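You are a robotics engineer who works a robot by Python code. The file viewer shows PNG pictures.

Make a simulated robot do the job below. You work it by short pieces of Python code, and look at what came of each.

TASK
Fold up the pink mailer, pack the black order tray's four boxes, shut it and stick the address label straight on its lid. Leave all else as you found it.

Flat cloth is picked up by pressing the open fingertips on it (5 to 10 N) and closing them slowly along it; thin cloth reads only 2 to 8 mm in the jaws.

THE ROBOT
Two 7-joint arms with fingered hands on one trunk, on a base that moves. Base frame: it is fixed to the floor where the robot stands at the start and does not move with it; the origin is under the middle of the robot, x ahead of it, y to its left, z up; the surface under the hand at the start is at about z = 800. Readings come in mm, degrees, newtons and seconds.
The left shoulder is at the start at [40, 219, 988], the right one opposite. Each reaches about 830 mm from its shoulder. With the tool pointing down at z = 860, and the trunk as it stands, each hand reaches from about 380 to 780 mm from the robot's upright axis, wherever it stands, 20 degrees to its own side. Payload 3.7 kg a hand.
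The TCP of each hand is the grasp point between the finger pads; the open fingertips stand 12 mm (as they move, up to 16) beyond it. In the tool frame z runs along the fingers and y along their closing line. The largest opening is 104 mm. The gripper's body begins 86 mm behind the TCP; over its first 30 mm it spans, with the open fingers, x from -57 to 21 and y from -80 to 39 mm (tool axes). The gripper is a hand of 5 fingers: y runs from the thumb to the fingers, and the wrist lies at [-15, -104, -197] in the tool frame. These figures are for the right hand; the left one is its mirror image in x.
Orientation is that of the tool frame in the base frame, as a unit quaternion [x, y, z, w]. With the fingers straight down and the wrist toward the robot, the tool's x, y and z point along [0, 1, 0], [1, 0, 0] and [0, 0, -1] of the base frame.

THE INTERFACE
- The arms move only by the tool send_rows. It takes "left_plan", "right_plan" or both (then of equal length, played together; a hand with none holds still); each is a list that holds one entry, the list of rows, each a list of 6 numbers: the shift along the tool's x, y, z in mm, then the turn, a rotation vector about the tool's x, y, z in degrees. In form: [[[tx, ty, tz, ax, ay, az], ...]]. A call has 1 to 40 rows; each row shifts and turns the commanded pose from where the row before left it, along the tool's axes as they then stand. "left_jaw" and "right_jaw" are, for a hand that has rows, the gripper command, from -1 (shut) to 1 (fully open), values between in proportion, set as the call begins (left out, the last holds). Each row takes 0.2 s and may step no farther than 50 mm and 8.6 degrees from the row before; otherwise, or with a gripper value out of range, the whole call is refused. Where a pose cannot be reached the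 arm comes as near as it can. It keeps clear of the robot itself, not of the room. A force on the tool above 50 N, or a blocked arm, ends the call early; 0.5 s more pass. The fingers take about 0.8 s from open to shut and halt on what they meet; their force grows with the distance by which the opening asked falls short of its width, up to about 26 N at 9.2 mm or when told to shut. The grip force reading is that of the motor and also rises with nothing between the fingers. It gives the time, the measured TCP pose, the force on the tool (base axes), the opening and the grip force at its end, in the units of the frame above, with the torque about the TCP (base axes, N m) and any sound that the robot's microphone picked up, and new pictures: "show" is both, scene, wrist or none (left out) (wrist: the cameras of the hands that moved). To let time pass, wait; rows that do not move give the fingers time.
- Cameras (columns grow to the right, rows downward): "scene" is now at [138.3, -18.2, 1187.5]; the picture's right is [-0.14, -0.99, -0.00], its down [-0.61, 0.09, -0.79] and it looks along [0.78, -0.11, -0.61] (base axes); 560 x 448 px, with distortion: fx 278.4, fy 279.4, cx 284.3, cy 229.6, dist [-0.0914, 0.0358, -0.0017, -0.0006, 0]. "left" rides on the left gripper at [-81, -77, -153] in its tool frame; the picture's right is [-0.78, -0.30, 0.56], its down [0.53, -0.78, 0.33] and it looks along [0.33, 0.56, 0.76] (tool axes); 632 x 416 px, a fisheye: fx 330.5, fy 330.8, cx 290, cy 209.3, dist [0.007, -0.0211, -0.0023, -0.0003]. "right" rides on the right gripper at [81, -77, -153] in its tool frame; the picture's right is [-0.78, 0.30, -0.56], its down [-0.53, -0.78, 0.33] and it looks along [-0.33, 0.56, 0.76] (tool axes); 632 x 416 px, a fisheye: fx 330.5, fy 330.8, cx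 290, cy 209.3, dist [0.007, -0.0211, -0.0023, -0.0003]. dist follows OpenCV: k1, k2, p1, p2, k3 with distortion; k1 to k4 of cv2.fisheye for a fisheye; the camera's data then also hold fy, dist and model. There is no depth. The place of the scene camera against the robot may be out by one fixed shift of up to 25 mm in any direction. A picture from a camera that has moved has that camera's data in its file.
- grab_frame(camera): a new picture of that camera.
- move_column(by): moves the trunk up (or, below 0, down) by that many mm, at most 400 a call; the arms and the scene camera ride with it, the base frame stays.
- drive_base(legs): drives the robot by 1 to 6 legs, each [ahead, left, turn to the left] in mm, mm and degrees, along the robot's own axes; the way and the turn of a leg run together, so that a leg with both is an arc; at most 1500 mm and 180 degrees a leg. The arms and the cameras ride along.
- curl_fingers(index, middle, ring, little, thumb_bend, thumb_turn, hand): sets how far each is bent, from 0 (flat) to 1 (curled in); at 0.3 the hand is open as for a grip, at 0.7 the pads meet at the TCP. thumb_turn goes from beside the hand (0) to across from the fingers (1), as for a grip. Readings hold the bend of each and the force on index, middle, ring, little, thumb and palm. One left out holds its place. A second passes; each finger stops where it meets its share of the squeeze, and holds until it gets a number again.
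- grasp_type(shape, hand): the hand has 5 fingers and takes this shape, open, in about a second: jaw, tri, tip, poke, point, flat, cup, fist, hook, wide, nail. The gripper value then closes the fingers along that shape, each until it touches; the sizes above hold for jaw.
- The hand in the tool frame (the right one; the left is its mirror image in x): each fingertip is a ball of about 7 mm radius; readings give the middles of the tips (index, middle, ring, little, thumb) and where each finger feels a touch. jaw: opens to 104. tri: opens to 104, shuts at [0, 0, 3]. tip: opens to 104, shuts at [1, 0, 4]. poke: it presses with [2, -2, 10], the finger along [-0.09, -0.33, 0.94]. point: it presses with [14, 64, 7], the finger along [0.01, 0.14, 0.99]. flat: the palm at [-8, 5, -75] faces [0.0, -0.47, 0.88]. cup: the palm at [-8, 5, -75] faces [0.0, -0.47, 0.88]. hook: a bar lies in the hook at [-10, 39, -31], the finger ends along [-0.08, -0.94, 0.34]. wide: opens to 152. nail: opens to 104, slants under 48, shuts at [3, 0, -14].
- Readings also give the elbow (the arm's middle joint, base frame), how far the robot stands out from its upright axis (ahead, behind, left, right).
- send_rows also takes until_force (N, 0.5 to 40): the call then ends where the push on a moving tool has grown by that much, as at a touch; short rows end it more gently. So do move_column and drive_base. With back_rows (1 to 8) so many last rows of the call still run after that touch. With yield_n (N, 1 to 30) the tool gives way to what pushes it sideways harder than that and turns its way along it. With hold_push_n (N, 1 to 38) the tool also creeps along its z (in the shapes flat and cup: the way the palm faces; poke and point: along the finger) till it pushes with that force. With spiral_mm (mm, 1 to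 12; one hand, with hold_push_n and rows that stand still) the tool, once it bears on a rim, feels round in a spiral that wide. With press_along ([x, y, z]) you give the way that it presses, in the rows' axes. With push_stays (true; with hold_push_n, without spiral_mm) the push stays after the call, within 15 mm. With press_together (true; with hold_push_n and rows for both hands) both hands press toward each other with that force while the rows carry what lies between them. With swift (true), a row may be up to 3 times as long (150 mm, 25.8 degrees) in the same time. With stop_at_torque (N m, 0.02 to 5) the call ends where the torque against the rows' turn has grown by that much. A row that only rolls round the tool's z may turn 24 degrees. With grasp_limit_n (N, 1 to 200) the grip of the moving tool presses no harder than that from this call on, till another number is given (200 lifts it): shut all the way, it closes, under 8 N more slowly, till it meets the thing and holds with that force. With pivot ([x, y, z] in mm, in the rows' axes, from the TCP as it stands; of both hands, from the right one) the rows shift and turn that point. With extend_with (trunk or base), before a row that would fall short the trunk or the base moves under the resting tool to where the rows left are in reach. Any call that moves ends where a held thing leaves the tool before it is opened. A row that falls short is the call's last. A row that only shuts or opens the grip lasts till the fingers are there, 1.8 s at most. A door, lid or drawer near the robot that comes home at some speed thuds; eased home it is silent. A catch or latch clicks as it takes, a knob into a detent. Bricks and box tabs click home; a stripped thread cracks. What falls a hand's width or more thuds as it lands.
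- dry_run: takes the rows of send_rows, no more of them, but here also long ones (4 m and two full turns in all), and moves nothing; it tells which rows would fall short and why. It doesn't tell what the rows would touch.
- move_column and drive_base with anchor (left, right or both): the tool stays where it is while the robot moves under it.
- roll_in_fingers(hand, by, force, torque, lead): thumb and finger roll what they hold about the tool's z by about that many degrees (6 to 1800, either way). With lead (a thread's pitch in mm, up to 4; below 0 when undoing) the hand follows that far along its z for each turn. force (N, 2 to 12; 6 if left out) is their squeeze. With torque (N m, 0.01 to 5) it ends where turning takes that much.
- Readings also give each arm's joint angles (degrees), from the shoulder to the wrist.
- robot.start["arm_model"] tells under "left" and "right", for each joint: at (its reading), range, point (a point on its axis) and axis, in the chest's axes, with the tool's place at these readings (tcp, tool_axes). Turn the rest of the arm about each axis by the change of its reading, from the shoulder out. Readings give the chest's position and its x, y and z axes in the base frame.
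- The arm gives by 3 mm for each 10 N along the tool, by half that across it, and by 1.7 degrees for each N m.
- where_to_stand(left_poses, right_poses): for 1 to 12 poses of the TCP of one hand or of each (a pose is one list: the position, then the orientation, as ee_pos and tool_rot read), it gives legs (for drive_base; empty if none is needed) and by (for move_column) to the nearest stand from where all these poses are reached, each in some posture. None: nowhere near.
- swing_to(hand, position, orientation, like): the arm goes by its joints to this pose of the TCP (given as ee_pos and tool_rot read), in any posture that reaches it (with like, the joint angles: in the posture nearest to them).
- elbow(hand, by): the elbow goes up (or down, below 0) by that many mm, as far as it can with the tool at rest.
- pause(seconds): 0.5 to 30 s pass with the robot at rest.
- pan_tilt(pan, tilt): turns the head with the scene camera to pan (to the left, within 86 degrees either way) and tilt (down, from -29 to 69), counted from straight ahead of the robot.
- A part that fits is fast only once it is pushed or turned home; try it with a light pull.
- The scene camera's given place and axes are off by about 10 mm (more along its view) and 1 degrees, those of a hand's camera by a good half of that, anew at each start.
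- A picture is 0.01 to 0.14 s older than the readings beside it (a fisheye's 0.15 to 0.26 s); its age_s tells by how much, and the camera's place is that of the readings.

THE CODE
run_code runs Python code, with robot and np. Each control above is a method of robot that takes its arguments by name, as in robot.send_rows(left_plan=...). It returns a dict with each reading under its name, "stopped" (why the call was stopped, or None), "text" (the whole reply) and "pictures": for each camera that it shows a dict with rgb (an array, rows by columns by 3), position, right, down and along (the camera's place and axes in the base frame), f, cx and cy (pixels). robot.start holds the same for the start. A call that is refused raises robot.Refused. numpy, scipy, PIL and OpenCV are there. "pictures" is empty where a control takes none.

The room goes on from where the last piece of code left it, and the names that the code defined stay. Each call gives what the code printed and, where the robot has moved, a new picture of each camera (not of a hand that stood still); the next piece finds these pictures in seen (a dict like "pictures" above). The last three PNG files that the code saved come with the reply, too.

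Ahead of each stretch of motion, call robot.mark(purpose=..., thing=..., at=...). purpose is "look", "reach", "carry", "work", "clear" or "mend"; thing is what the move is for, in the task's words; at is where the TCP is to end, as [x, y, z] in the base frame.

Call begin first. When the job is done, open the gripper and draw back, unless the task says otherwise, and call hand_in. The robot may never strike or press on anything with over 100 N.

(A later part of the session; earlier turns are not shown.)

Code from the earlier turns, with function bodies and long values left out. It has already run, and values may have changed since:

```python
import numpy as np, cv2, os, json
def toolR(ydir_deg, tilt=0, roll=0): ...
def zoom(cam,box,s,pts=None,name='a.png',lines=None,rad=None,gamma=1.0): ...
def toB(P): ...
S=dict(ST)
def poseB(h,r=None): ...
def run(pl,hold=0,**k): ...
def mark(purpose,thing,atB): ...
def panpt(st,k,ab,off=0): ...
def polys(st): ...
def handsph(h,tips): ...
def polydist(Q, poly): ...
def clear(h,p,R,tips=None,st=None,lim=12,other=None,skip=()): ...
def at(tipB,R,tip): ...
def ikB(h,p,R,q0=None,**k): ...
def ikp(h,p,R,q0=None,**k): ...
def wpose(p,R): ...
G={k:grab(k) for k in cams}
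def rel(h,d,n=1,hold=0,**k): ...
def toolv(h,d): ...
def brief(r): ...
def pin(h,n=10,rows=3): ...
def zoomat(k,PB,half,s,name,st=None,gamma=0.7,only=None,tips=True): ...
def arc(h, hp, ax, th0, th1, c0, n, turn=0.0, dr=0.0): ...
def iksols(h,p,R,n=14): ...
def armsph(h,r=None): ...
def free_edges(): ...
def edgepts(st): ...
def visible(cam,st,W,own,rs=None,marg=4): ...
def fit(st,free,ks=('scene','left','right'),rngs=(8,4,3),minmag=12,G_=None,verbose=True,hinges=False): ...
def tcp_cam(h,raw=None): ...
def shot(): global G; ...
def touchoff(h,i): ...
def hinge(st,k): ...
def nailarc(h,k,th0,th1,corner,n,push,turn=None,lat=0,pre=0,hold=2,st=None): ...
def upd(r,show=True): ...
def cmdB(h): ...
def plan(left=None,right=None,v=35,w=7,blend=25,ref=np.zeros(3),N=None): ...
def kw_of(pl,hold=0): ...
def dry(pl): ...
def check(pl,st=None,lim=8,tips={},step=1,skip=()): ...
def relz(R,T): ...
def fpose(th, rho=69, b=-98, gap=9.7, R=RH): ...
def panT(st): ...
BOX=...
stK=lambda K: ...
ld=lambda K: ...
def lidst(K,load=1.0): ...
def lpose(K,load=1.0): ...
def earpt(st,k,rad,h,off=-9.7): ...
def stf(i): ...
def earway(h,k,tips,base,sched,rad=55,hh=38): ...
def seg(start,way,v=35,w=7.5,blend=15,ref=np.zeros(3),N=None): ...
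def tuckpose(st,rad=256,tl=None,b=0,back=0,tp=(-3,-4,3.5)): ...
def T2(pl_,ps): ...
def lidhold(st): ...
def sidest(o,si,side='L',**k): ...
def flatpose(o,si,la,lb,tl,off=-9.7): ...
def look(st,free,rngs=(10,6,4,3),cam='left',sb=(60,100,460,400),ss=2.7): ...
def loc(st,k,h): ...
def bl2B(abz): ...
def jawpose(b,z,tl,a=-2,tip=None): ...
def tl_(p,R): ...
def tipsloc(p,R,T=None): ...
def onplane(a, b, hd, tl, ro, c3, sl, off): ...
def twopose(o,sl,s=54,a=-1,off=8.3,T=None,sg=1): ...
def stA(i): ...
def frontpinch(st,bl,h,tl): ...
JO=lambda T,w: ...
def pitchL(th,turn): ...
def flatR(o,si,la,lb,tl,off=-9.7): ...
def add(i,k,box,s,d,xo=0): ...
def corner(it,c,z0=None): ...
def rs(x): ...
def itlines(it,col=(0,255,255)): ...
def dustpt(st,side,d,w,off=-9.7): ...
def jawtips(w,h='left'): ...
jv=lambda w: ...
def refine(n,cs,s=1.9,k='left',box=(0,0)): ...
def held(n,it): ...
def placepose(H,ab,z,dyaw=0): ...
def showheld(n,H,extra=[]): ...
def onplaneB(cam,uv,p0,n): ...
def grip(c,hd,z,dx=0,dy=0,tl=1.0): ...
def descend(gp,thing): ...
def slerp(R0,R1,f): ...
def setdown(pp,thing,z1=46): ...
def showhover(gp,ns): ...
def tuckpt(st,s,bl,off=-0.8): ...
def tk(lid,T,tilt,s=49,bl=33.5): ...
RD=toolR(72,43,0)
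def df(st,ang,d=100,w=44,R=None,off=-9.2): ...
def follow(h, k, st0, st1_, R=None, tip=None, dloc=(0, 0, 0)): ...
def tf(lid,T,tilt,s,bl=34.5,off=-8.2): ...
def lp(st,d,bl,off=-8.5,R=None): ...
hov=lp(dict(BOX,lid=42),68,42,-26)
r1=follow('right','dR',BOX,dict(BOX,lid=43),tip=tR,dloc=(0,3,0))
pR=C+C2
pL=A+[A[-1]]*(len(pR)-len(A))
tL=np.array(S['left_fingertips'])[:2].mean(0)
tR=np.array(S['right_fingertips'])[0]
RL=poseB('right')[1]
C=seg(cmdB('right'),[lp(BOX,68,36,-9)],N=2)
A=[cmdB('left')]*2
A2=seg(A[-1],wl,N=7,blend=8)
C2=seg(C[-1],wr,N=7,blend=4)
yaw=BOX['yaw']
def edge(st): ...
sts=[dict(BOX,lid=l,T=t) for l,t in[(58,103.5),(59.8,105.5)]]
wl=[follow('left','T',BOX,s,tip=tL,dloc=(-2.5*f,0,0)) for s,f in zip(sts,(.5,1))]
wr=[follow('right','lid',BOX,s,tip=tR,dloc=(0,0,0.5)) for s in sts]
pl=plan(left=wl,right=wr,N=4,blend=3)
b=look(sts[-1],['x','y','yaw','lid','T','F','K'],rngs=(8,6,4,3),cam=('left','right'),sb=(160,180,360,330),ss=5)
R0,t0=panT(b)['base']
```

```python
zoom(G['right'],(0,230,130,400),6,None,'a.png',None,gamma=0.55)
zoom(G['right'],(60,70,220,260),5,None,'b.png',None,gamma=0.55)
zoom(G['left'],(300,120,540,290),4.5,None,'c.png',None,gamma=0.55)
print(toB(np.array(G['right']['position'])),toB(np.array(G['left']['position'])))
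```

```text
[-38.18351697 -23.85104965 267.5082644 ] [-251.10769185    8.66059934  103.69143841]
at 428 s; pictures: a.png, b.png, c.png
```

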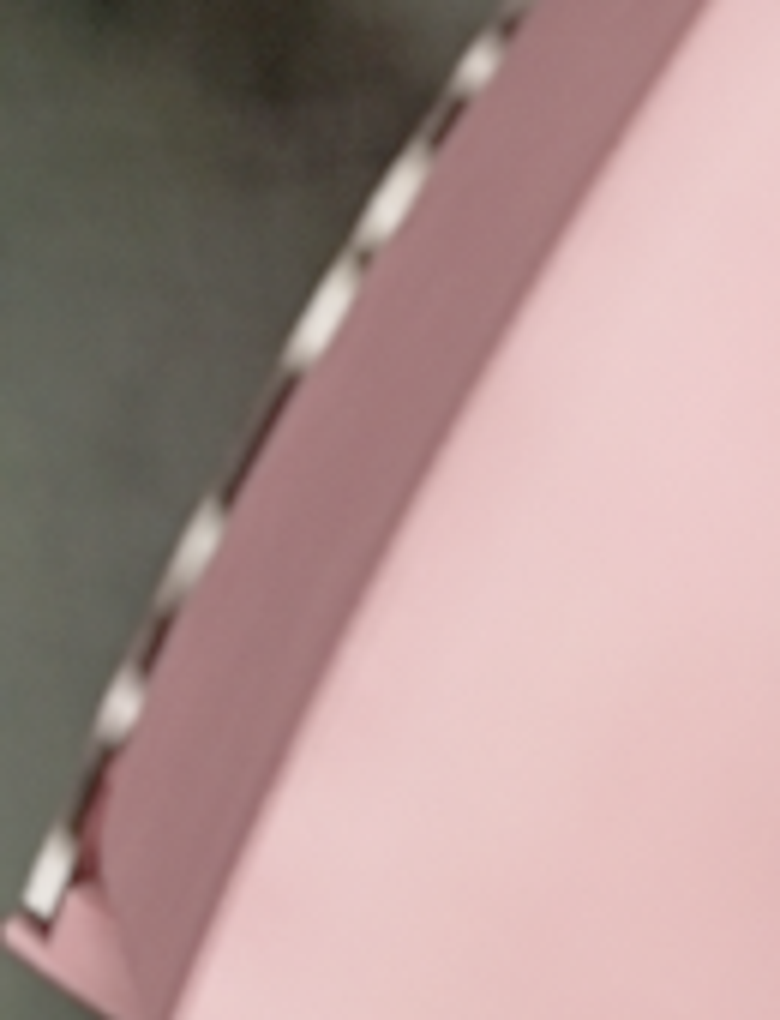

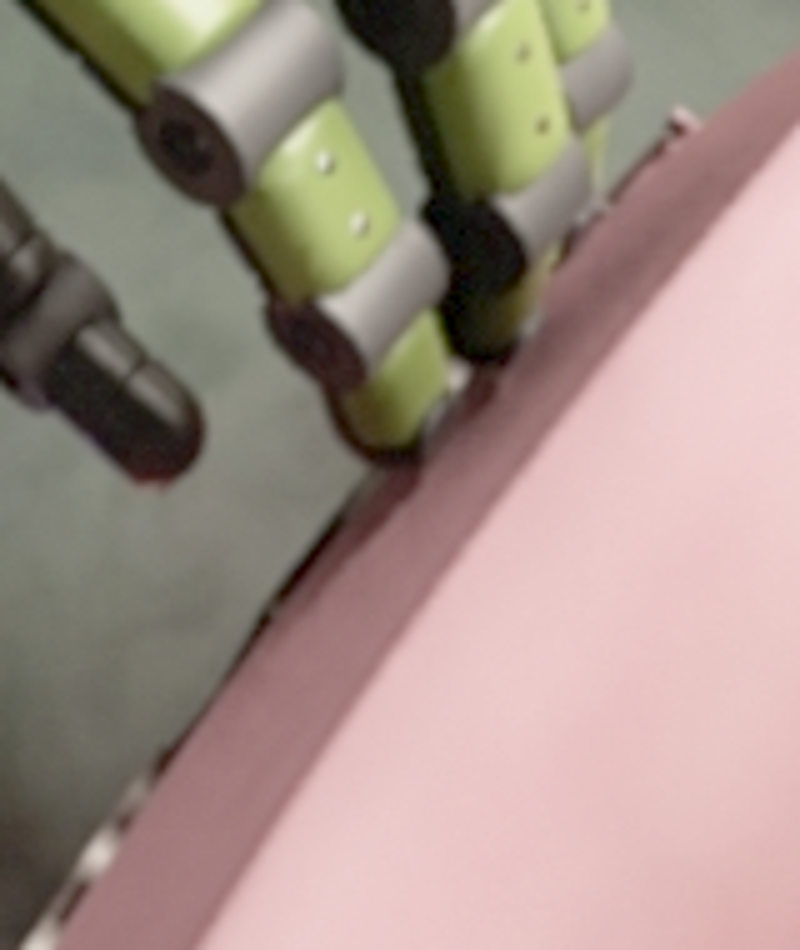

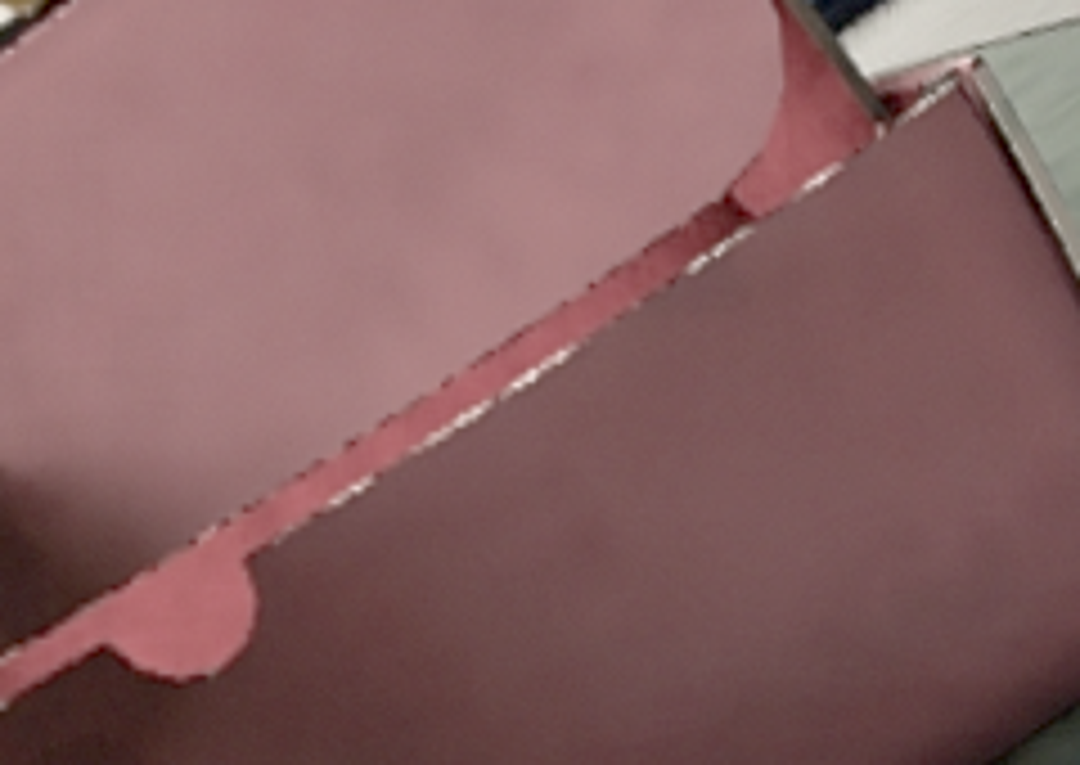

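```python
pl_,Rl_=cmdB('left'); pr_,Rr_=cmdB('right')
dl=np.cumsum([[2,0,-.5],[2,0,-.5],[0.5,0,-2.5],[0,0,-2.5],[-1.5,0,-3.5],[-1.5,0,-3.5]],0)
dr=np.cumsum([[-1.7,0,0],[-1.5,0,-.3],[-1,0,-1.5],[-1,0,-1.5],[-.8,0,-2],[-.7,0,-2]],0)
pl={'left':[(pl_+d,Rl_) for d in dl],'right':[(pr_+d,Rr_) for d in dr],'cmd':True}
r=run(pl,hold=2,until_force=7)
b=look(dict(b,lid=68,T=101,F=88),['x','y','yaw','lid','T','F','K'],rngs=(8,6,4,3),cam=('left','right'),sb=(160,180,360,330),ss=5)
print(loc(b,'T','left')[:2]); print(loc(b,'lid','right')[[0,4]])
R0,t0=panT(b)['base']; print('edge',edge(b),'wall top',(panpt(b,'F',(-157.5,0),-0.8)-t0)@R0)
zoom(G['left'],None,1.7,None,'b.png',None,gamma=0.6)
```

```text
t 429.9 stopped: None
  > left_mean force: [-3.86, 1.07, -1.26]
  > left_touch: [[-10.4, 31.3, 11.7], -, -, -, -]
  > right_mean force: [4.14, -1.3, 5.71]
  > right_touch: [[10.2, 22.4, 12.4], -, -, -, -]
  left B [-80.2  85.3  76.3] idx [-62.4  78.1  98.8] thb [-94.   87.4  48.6] F [-3.4  0.2 -1.8] w 45.3 ff [4.1, 0.0, 0.0, 0.0, 0.1, 0.1] q [-19  22 -41 120 -92 -42  92]
  right B [ 37.7  67.2 118.1] idx [ 32.1  88.7 115. ] thb [ 36.6  46.5 115.8] F [4.1 0.8 5.2] w 29.1 ff [5.9, 0.1, 0.1, 0.0, 0.2, 0.1] q [ 78  16 -87  75 102 -51 -38]
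fit {'x': '16.2±0.8', 'y': '50.7±0.5', 'yaw': '-3.0±0.2', 'lid': '62.1±1.7', 'T': '103.7±1.5', 'F': '89.3±0.6', 'K': '92.4±1.5'} {'scene': 46, 'left': 17, 'right': 26} med 0.68
[[359.3  23.1  -8.5]
 [359.1  41.7  -7.1]]
[[229.9  38.8  -7.6]
 [224.2  -3.1 -11.2]]
edge [-77.6   0.   72.5] wall top [-8.02196442e+01 -2.31581918e-15  7.74933607e+01]
at 430 s; pictures: scene, right, left, c.png, a.png, b.png
```

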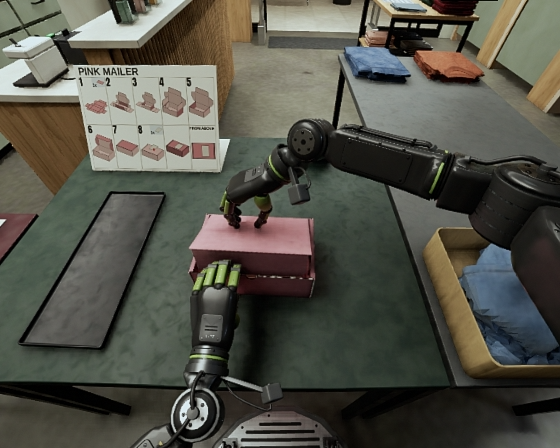

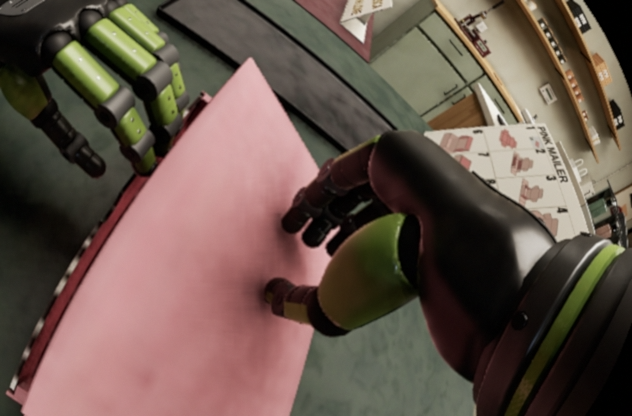

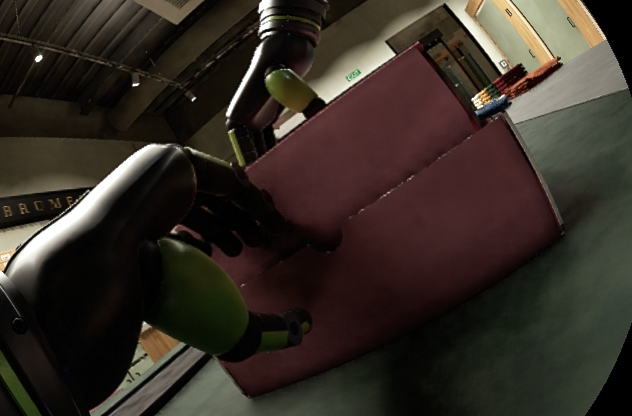

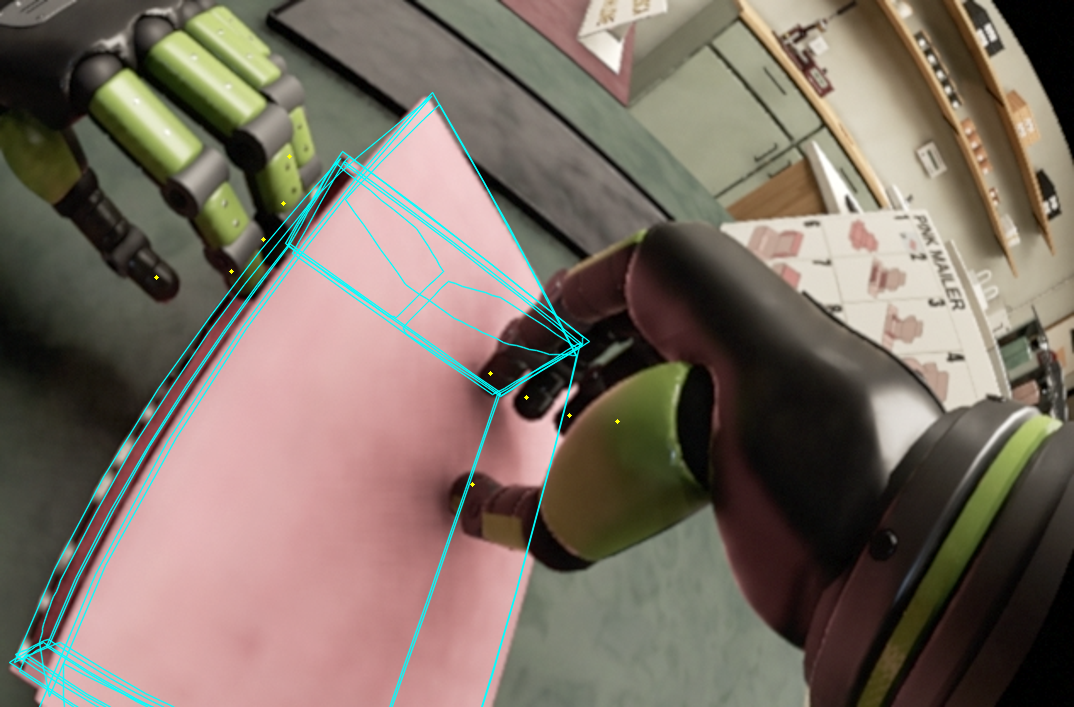

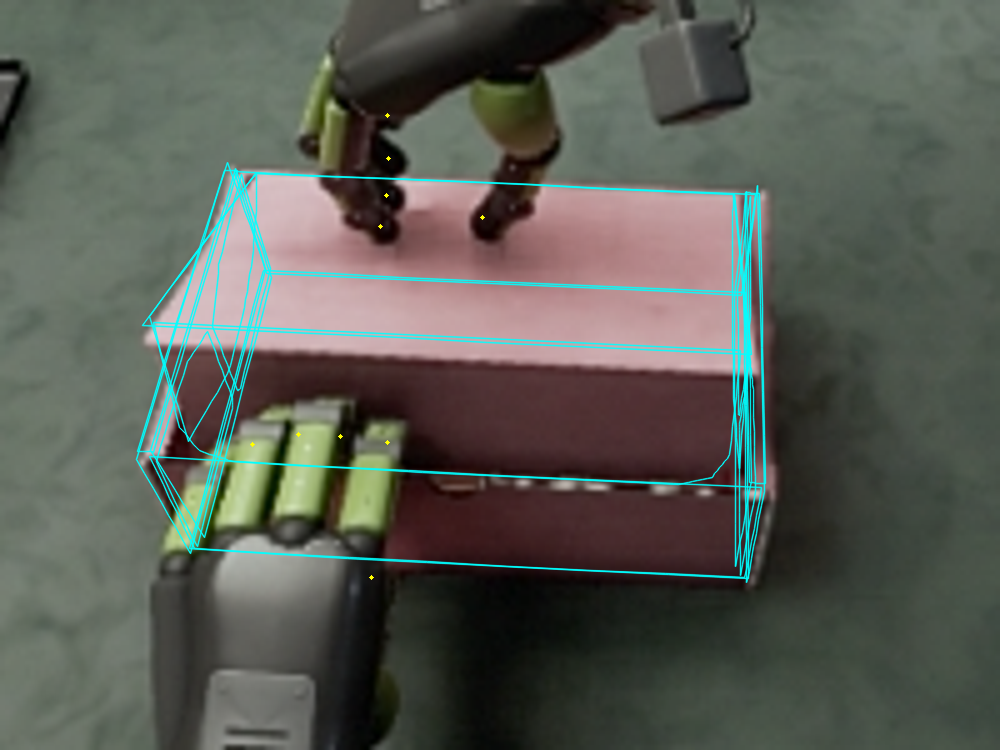

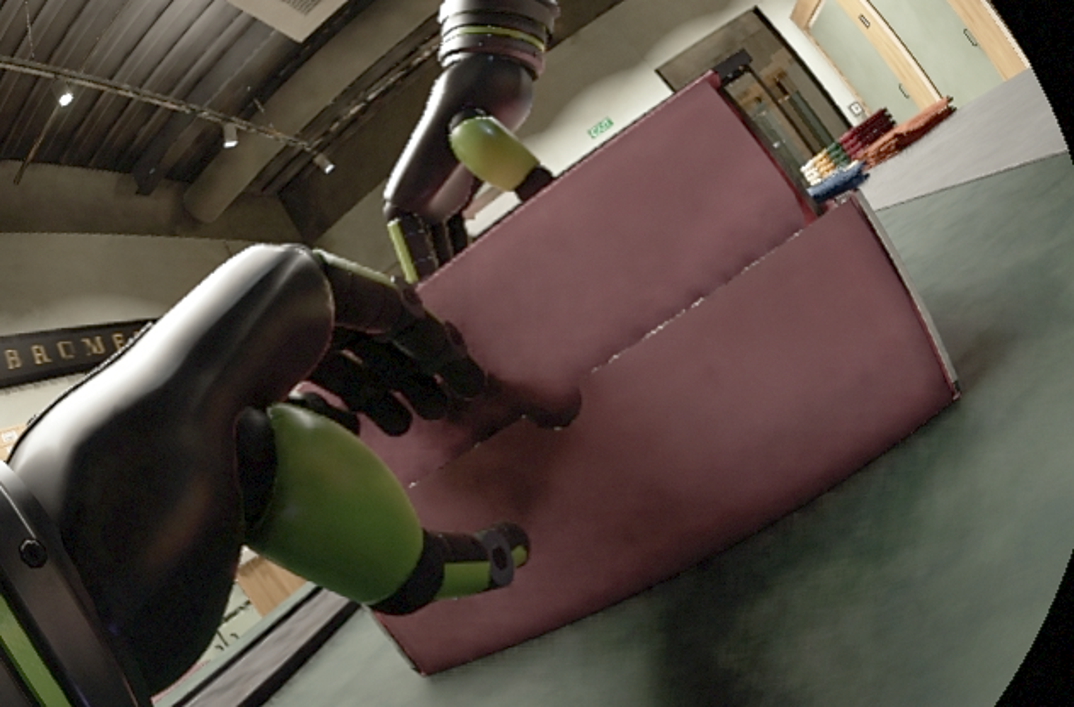

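```python
BOX.update(x=15.5,y=50.5,yaw=-3.1,K=90,lid=67,T=102,F=88); yaw=BOX['yaw']
tR=np.array(S['right_fingertips'])[0]
print(loc(BOX,'lid','right')[[0,4]])
pr_,Rr_=poseB('right')
sts=[dict(BOX,lid=l) for l in(70,77,84)]
wr=[follow('right','lid',BOX,s,tip=tR) for s in sts]
print([np.round(w[0],1) for w in wr])
pl_,Rl_=cmdB('left')
A=seg((pl_,Rl_),[(pl_+[-12,0,0],Rl_),(pl_+[-50,6,14],toolR(yaw,55))],N=6)
C=seg(cmdB('right'),wr,N=7,blend=4)
pl={'left':A+[A[-1]],'right':C,'cmd':True}; dry(pl)
mark('work','lid of the pink mailer',wr[-1][0])
r=run(pl,hold=2)
b=look(dict(BOX,lid=83,T=93),['x','y','yaw','lid','F'],rngs=(8,6,4,3),cam=('left','right'),sb=(160,180,360,330),ss=5)
print(loc(b,'lid','right'))
```

```text
[[232.   39.   -9.6]
 [226.1  -2.8 -12.9]]
[array([ 35.3,  67.2, 113.1]), array([ 31.9,  67.4, 104.7]), array([29.6, 67.5, 95.9])]
dry: every row is in reach []
t 430.6 stopped: stopped in row 2 (right hand): the held thing left the tool; the commanded pose is now the measured one
  > left_touch: [[-9.9, 34.9, 12.3], -, -, -, -]
  > right_touch: [[10.2, 23.6, 11.0], -, -, -, [3.4, -24.3, 11.7]]
  left B [-81.4  84.9  75.3] idx [-59.5  77.2 100.1] thb [-95.2  87.   47.6] F [-1.5  1.  -0.9] w 46.8 ff [2.1, 0.0, 0.0, 0.0, 0.1, 0.0] q [-19  22 -41 120 -92 -42  93]
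  right B [ 37.1  66.9 118.9] idx [ 31.6  88.5 115.8] thb [ 37.7  45.5 114.3] F [1.8 0.3 2.9] w 28.0 ff [1.4, 0.0, 0.0, 0.1, 2.0, 0.0] q [ 78  16 -87  75 102 -52 -38]
fit {'x': '22.9±0.7', 'y': '48.8±0.4', 'yaw': '-3.2±0.5', 'lid': '64.9±0.2', 'F': '84.3±0.9'} {'scene': 45, 'left': 18, 'right': 6} med 0.67
[[240.   40.1  -4.1]
 [224.5  40.  -13.2]
 [211.1  41.4 -23.2]
 [203.9  42.7 -39.9]
 [231.6  -2.4  -6.4]]
at 431 s; pictures: scene, b.png, c.png, a.png
```

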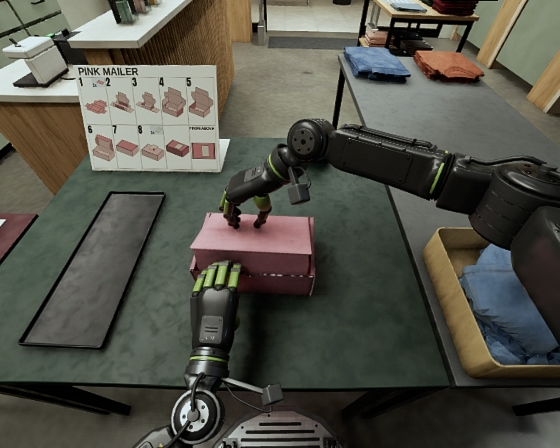

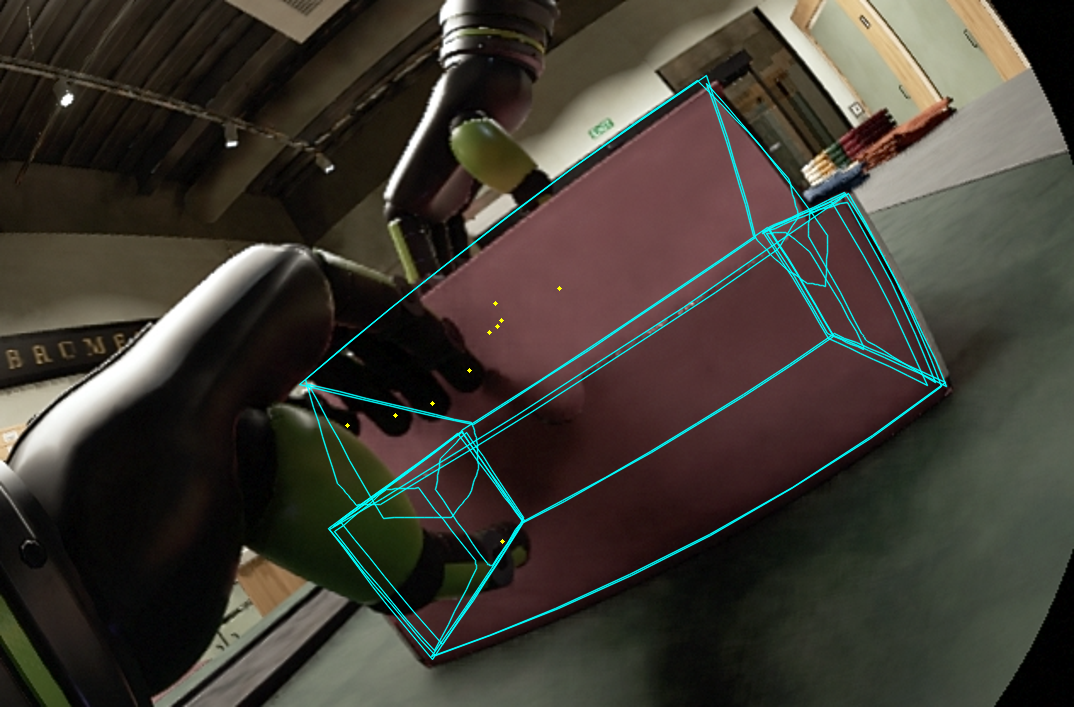

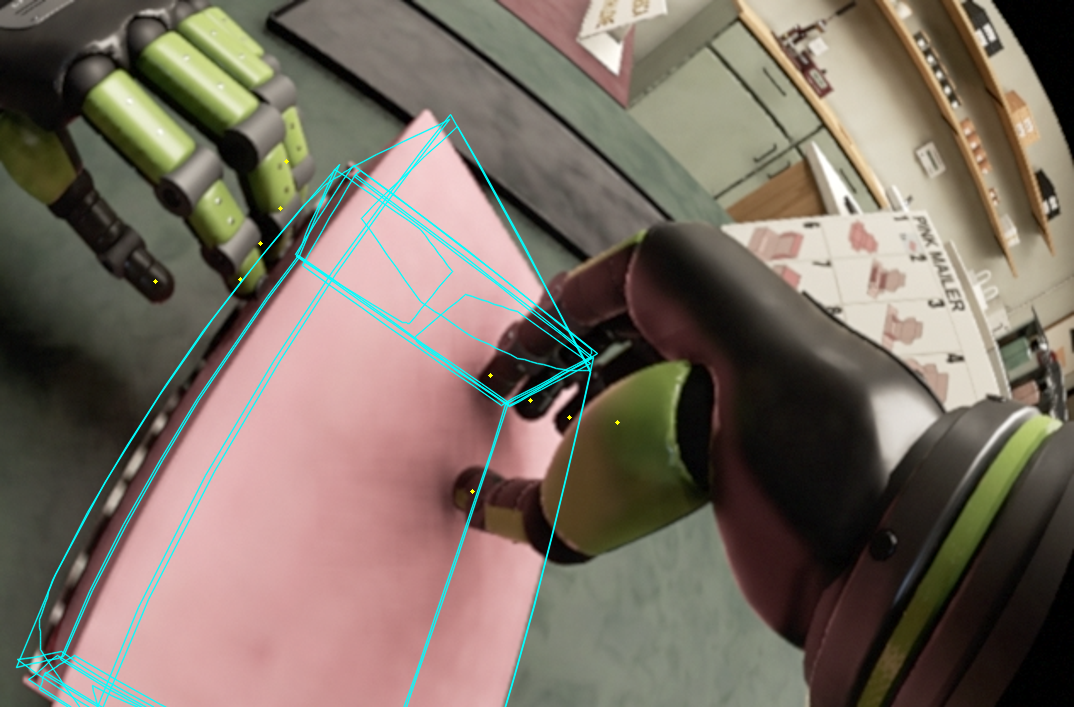

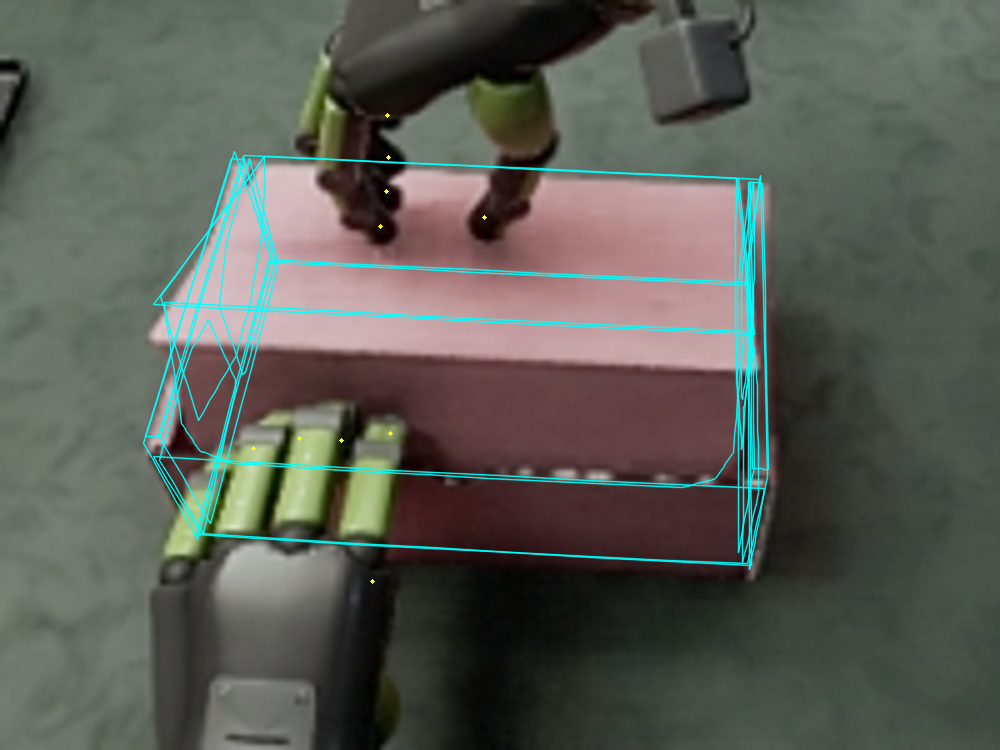

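```python
b=fit(dict(BOX,x=18.5,lid=68,T=101),['x','y','yaw','lid','T'],rngs=(6,4,3))
print(loc(b,'lid','right')[[0,4]],edge(b))
BOX.update({k:b[k] for k in('x','y','yaw','lid','T')}); yaw=BOX['yaw']
tR=np.array(S['right_fingertips'])[0]
RL2=toolR(88,-5,0)
sts=[dict(BOX,lid=l) for l in(72,78,85)]
wr=[follow('right','lid',BOX,s,tip=tR,R=R_) for s,R_ in zip(sts,(toolR(88,-2,0),RL2,RL2))]
print([np.round(w[0],1) for w in wr])
pl_,Rl_=cmdB('left')
A=seg((pl_,Rl_),[(pl_+[-12,0,0],Rl_),(pl_+[-50,6,14],toolR(yaw,55))],N=6)
C=seg(cmdB('right'),wr,N=7,blend=4)
pl={'left':A+[A[-1]],'right':C,'cmd':True}; dry(pl)
r=run(pl,hold=2)
if not r['stopped']:
    b=look(dict(BOX,lid=84,T=93),['x','y','yaw','lid','F'],rngs=(8,6,4,3),cam=('left','right'),sb=(160,180,360,330),ss=5)
    print(loc(b,'lid','right'))
```

```text
fit {'x': '21.7±0.3', 'y': '49.2±0.3', 'yaw': '-3.1±0.2', 'lid': '67.4±0.5', 'T': '99.0±0.4'} {'scene': 46, 'left': 14, 'right': 28} med 0.63
[[238.5  39.7  -8.3]
 [230.1  -2.8 -10.2]] [-79.7   0.   65.9]
[array([ 34.3,  67.6, 114.6]), array([ 31.4,  68. , 107.7]), array([29.2, 68.2, 98.1])]
dry: every row is in reach []
t 433.2 stopped: None
  > left_mean force: [-0.18, 0.18, -0.09]
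  > right_mean force: [1.87, 0.78, 3.91]
  > right_touch: [[10.5, 21.3, 11.6], -, -, -, -]
  left B [-130.3   91.1   91.1] idx [-110.6   84.4  112.9] thb [-145.3   93.3   64.1] F [-0.4 -0.2 -0.1] w 46.6 ff [0.0, 0.1, 0.1, 0.1, 0.1, 0.0] q [-28  24 -42 129 -93 -44  88]
  right B [28.  69.5 98.4] idx [23.5 89.5 92.4] thb [27.6 47.3 98.2] F [1.3 0.4 3.7] w 25.8 ff [3.9, 0.0, 0.1, 0.0, 0.0, 0.0] q [ 80  11 -91  73  98 -56 -32]
fit {'x': '20.8±0.5', 'y': '48.2±0.5', 'yaw': '-3.1±0.1', 'lid': '80.4±0.6', 'F': '91.1±0.4'} {'scene': 41, 'left': 12, 'right': 46} med 0.55
[[238.1  41.4  -1.9]
 [221.9  42.3  -5.9]
 [206.3  44.4 -11.6]
 [194.8  47.6 -25.4]
 [232.7  -0.5  -8.7]]
at 433 s; pictures: scene, right, left, b.png, c.png, a.png
```

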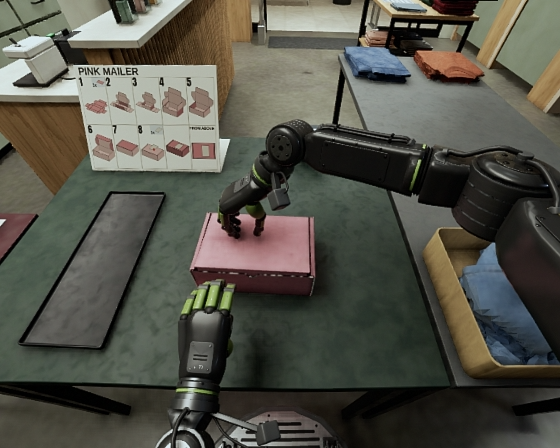

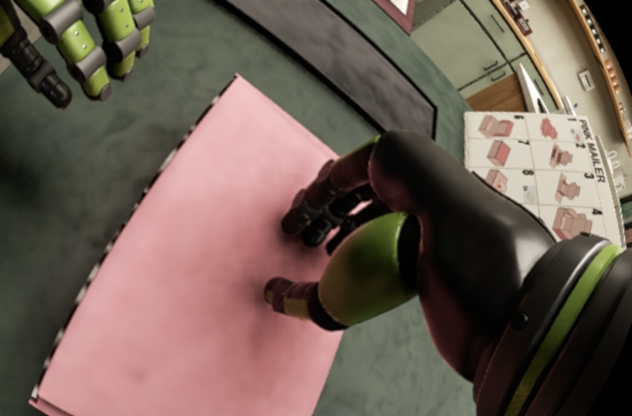

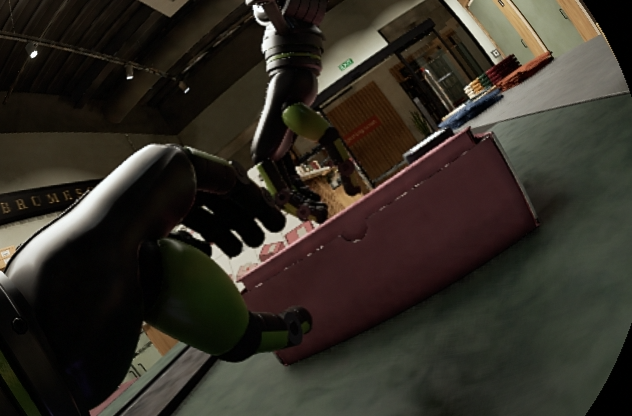

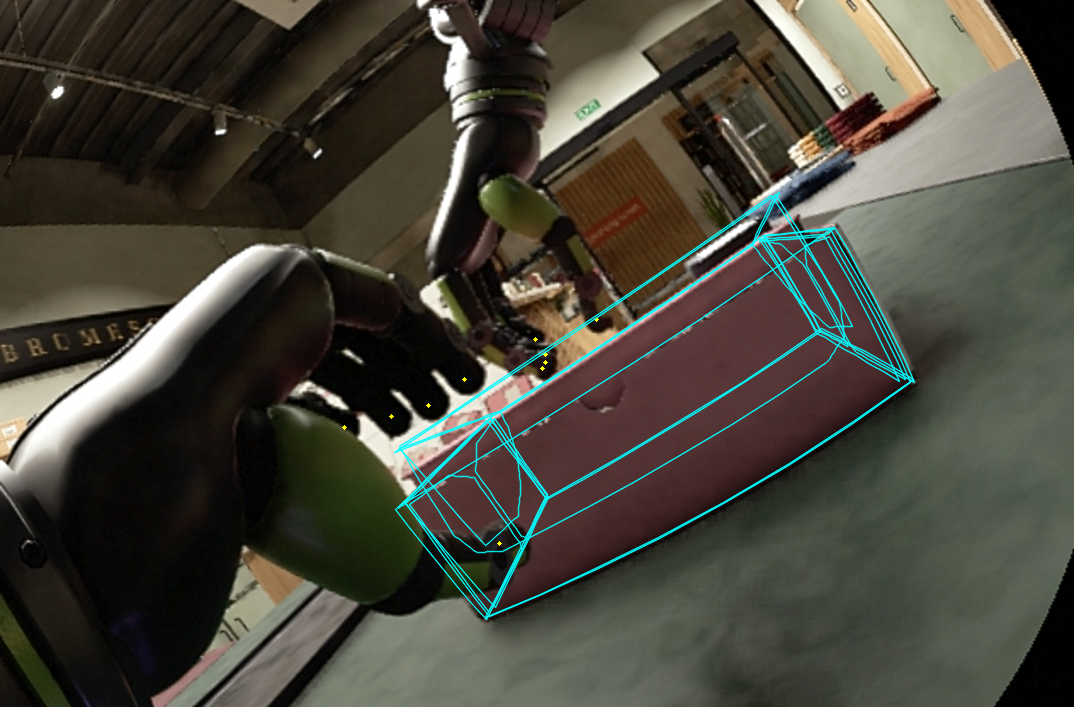

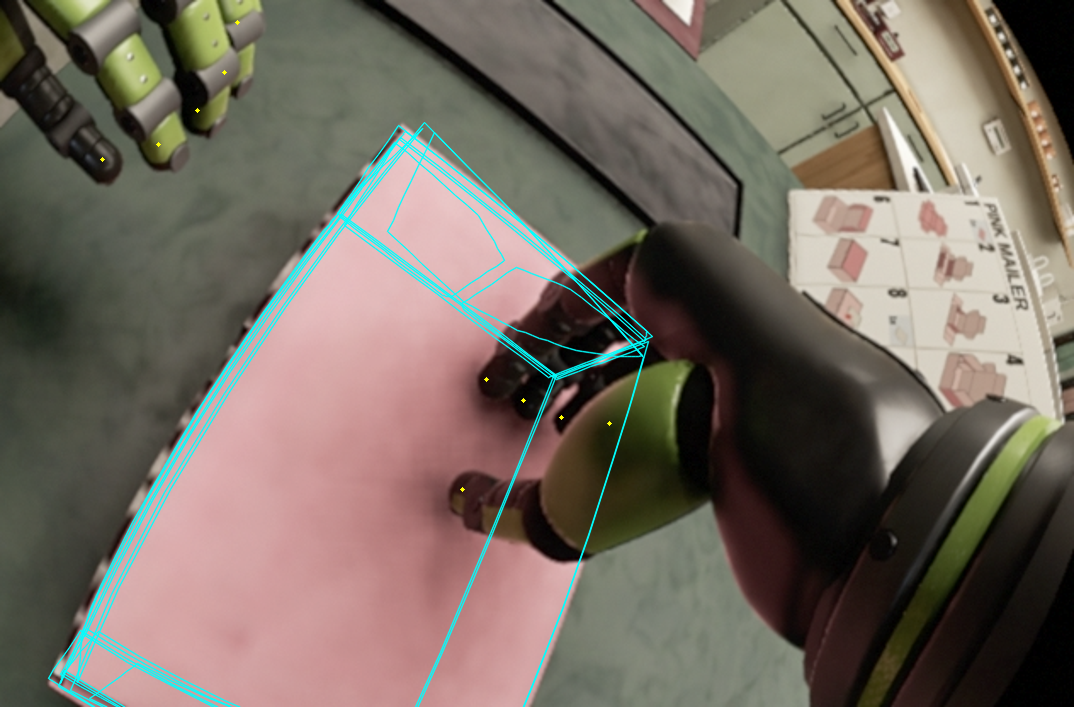

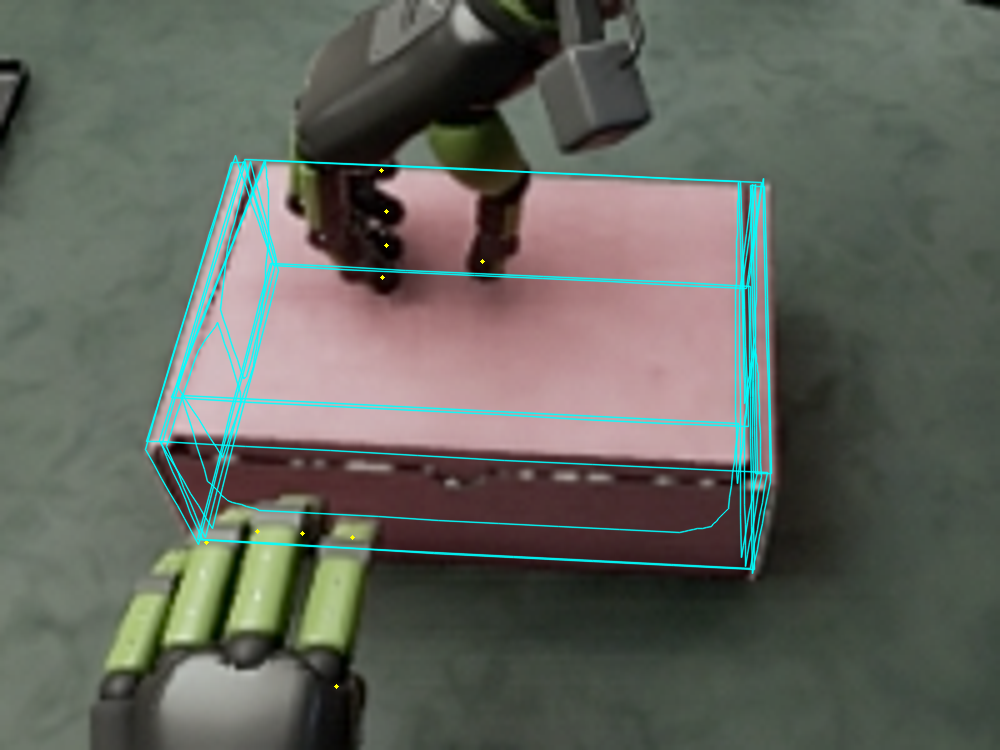

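```python
r=rel('right',[-0.5,0,-13],n=5,hold=0,until_force=9)
print(r['text'][:300])
b=look(dict(BOX,x=20.5,y=48.8,lid=90,T=90,F=89),['x','y','yaw','lid'],rngs=(4,3,3),cam=('left','right'),sb=(160,180,360,330),ss=5)
print(loc(b,'lid','right'))
zoom(G['left'],(200,100,560,380),3,None,'b.png',None,gamma=0.6)
```

```text
t 434.7 stopped: None
  > right_touch: [[8.7, 20.3, 12.4], [-12.3, 18.1, 10.6], -, -, -]
  left B [-131.    89.5   90.4] idx [-111.2   82.8  112.2] thb [-146.    91.7   63.4] F [ 0.4  1.6 -0.7] w 46.6 ff [0.1, 0.1, 0.1, 0.1, 0.0, 0.0] q [-28  24 -42 129 -93 -44  88]
  right B [28.8 71.3 89.1] idx [24.3 91.3 83.2] thb [28.4 49.1 88.8] F [-0.5 -0.1  8.5] w 26.2 ff [6.9, 2.3, 0.1, 0.0, 0.0, 0.0] q [ 79  11 -91  72  98 -55 -33]
clock: 434.7
left_ee_pos: [346.3, 22.2, 892.3]
left_tool_rot: [0.705, 0.539, 0.281, 0.366]
left_wrist_force: [0.7, 1.5, -0.7]
left_wrist_torque: [0.0, -0.01, 0.03]
left_grip_width: 46.6
left_finger_force: 0.1
left_shape: jaw
left_bend: [0.52, 0.52, 0.52, 0.52, 0.52, 1.0]
left_finger forces: [0.1, 0.
fit {'x': '21.3±0.3', 'y': '48.4±0.6', 'yaw': '-3.2±0.2', 'lid': '80.2±1.1'} {'scene': 42, 'left': 19, 'right': 19} med 0.99
[[236.3  43.1   7.5]
 [220.8  43.    2.8]
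 [204.5  46.   -2.4]
 [193.1  49.2 -16.3]
 [230.9   1.1   0.8]]
at 435 s; pictures: scene, right, c.png, a.png, b.png
```

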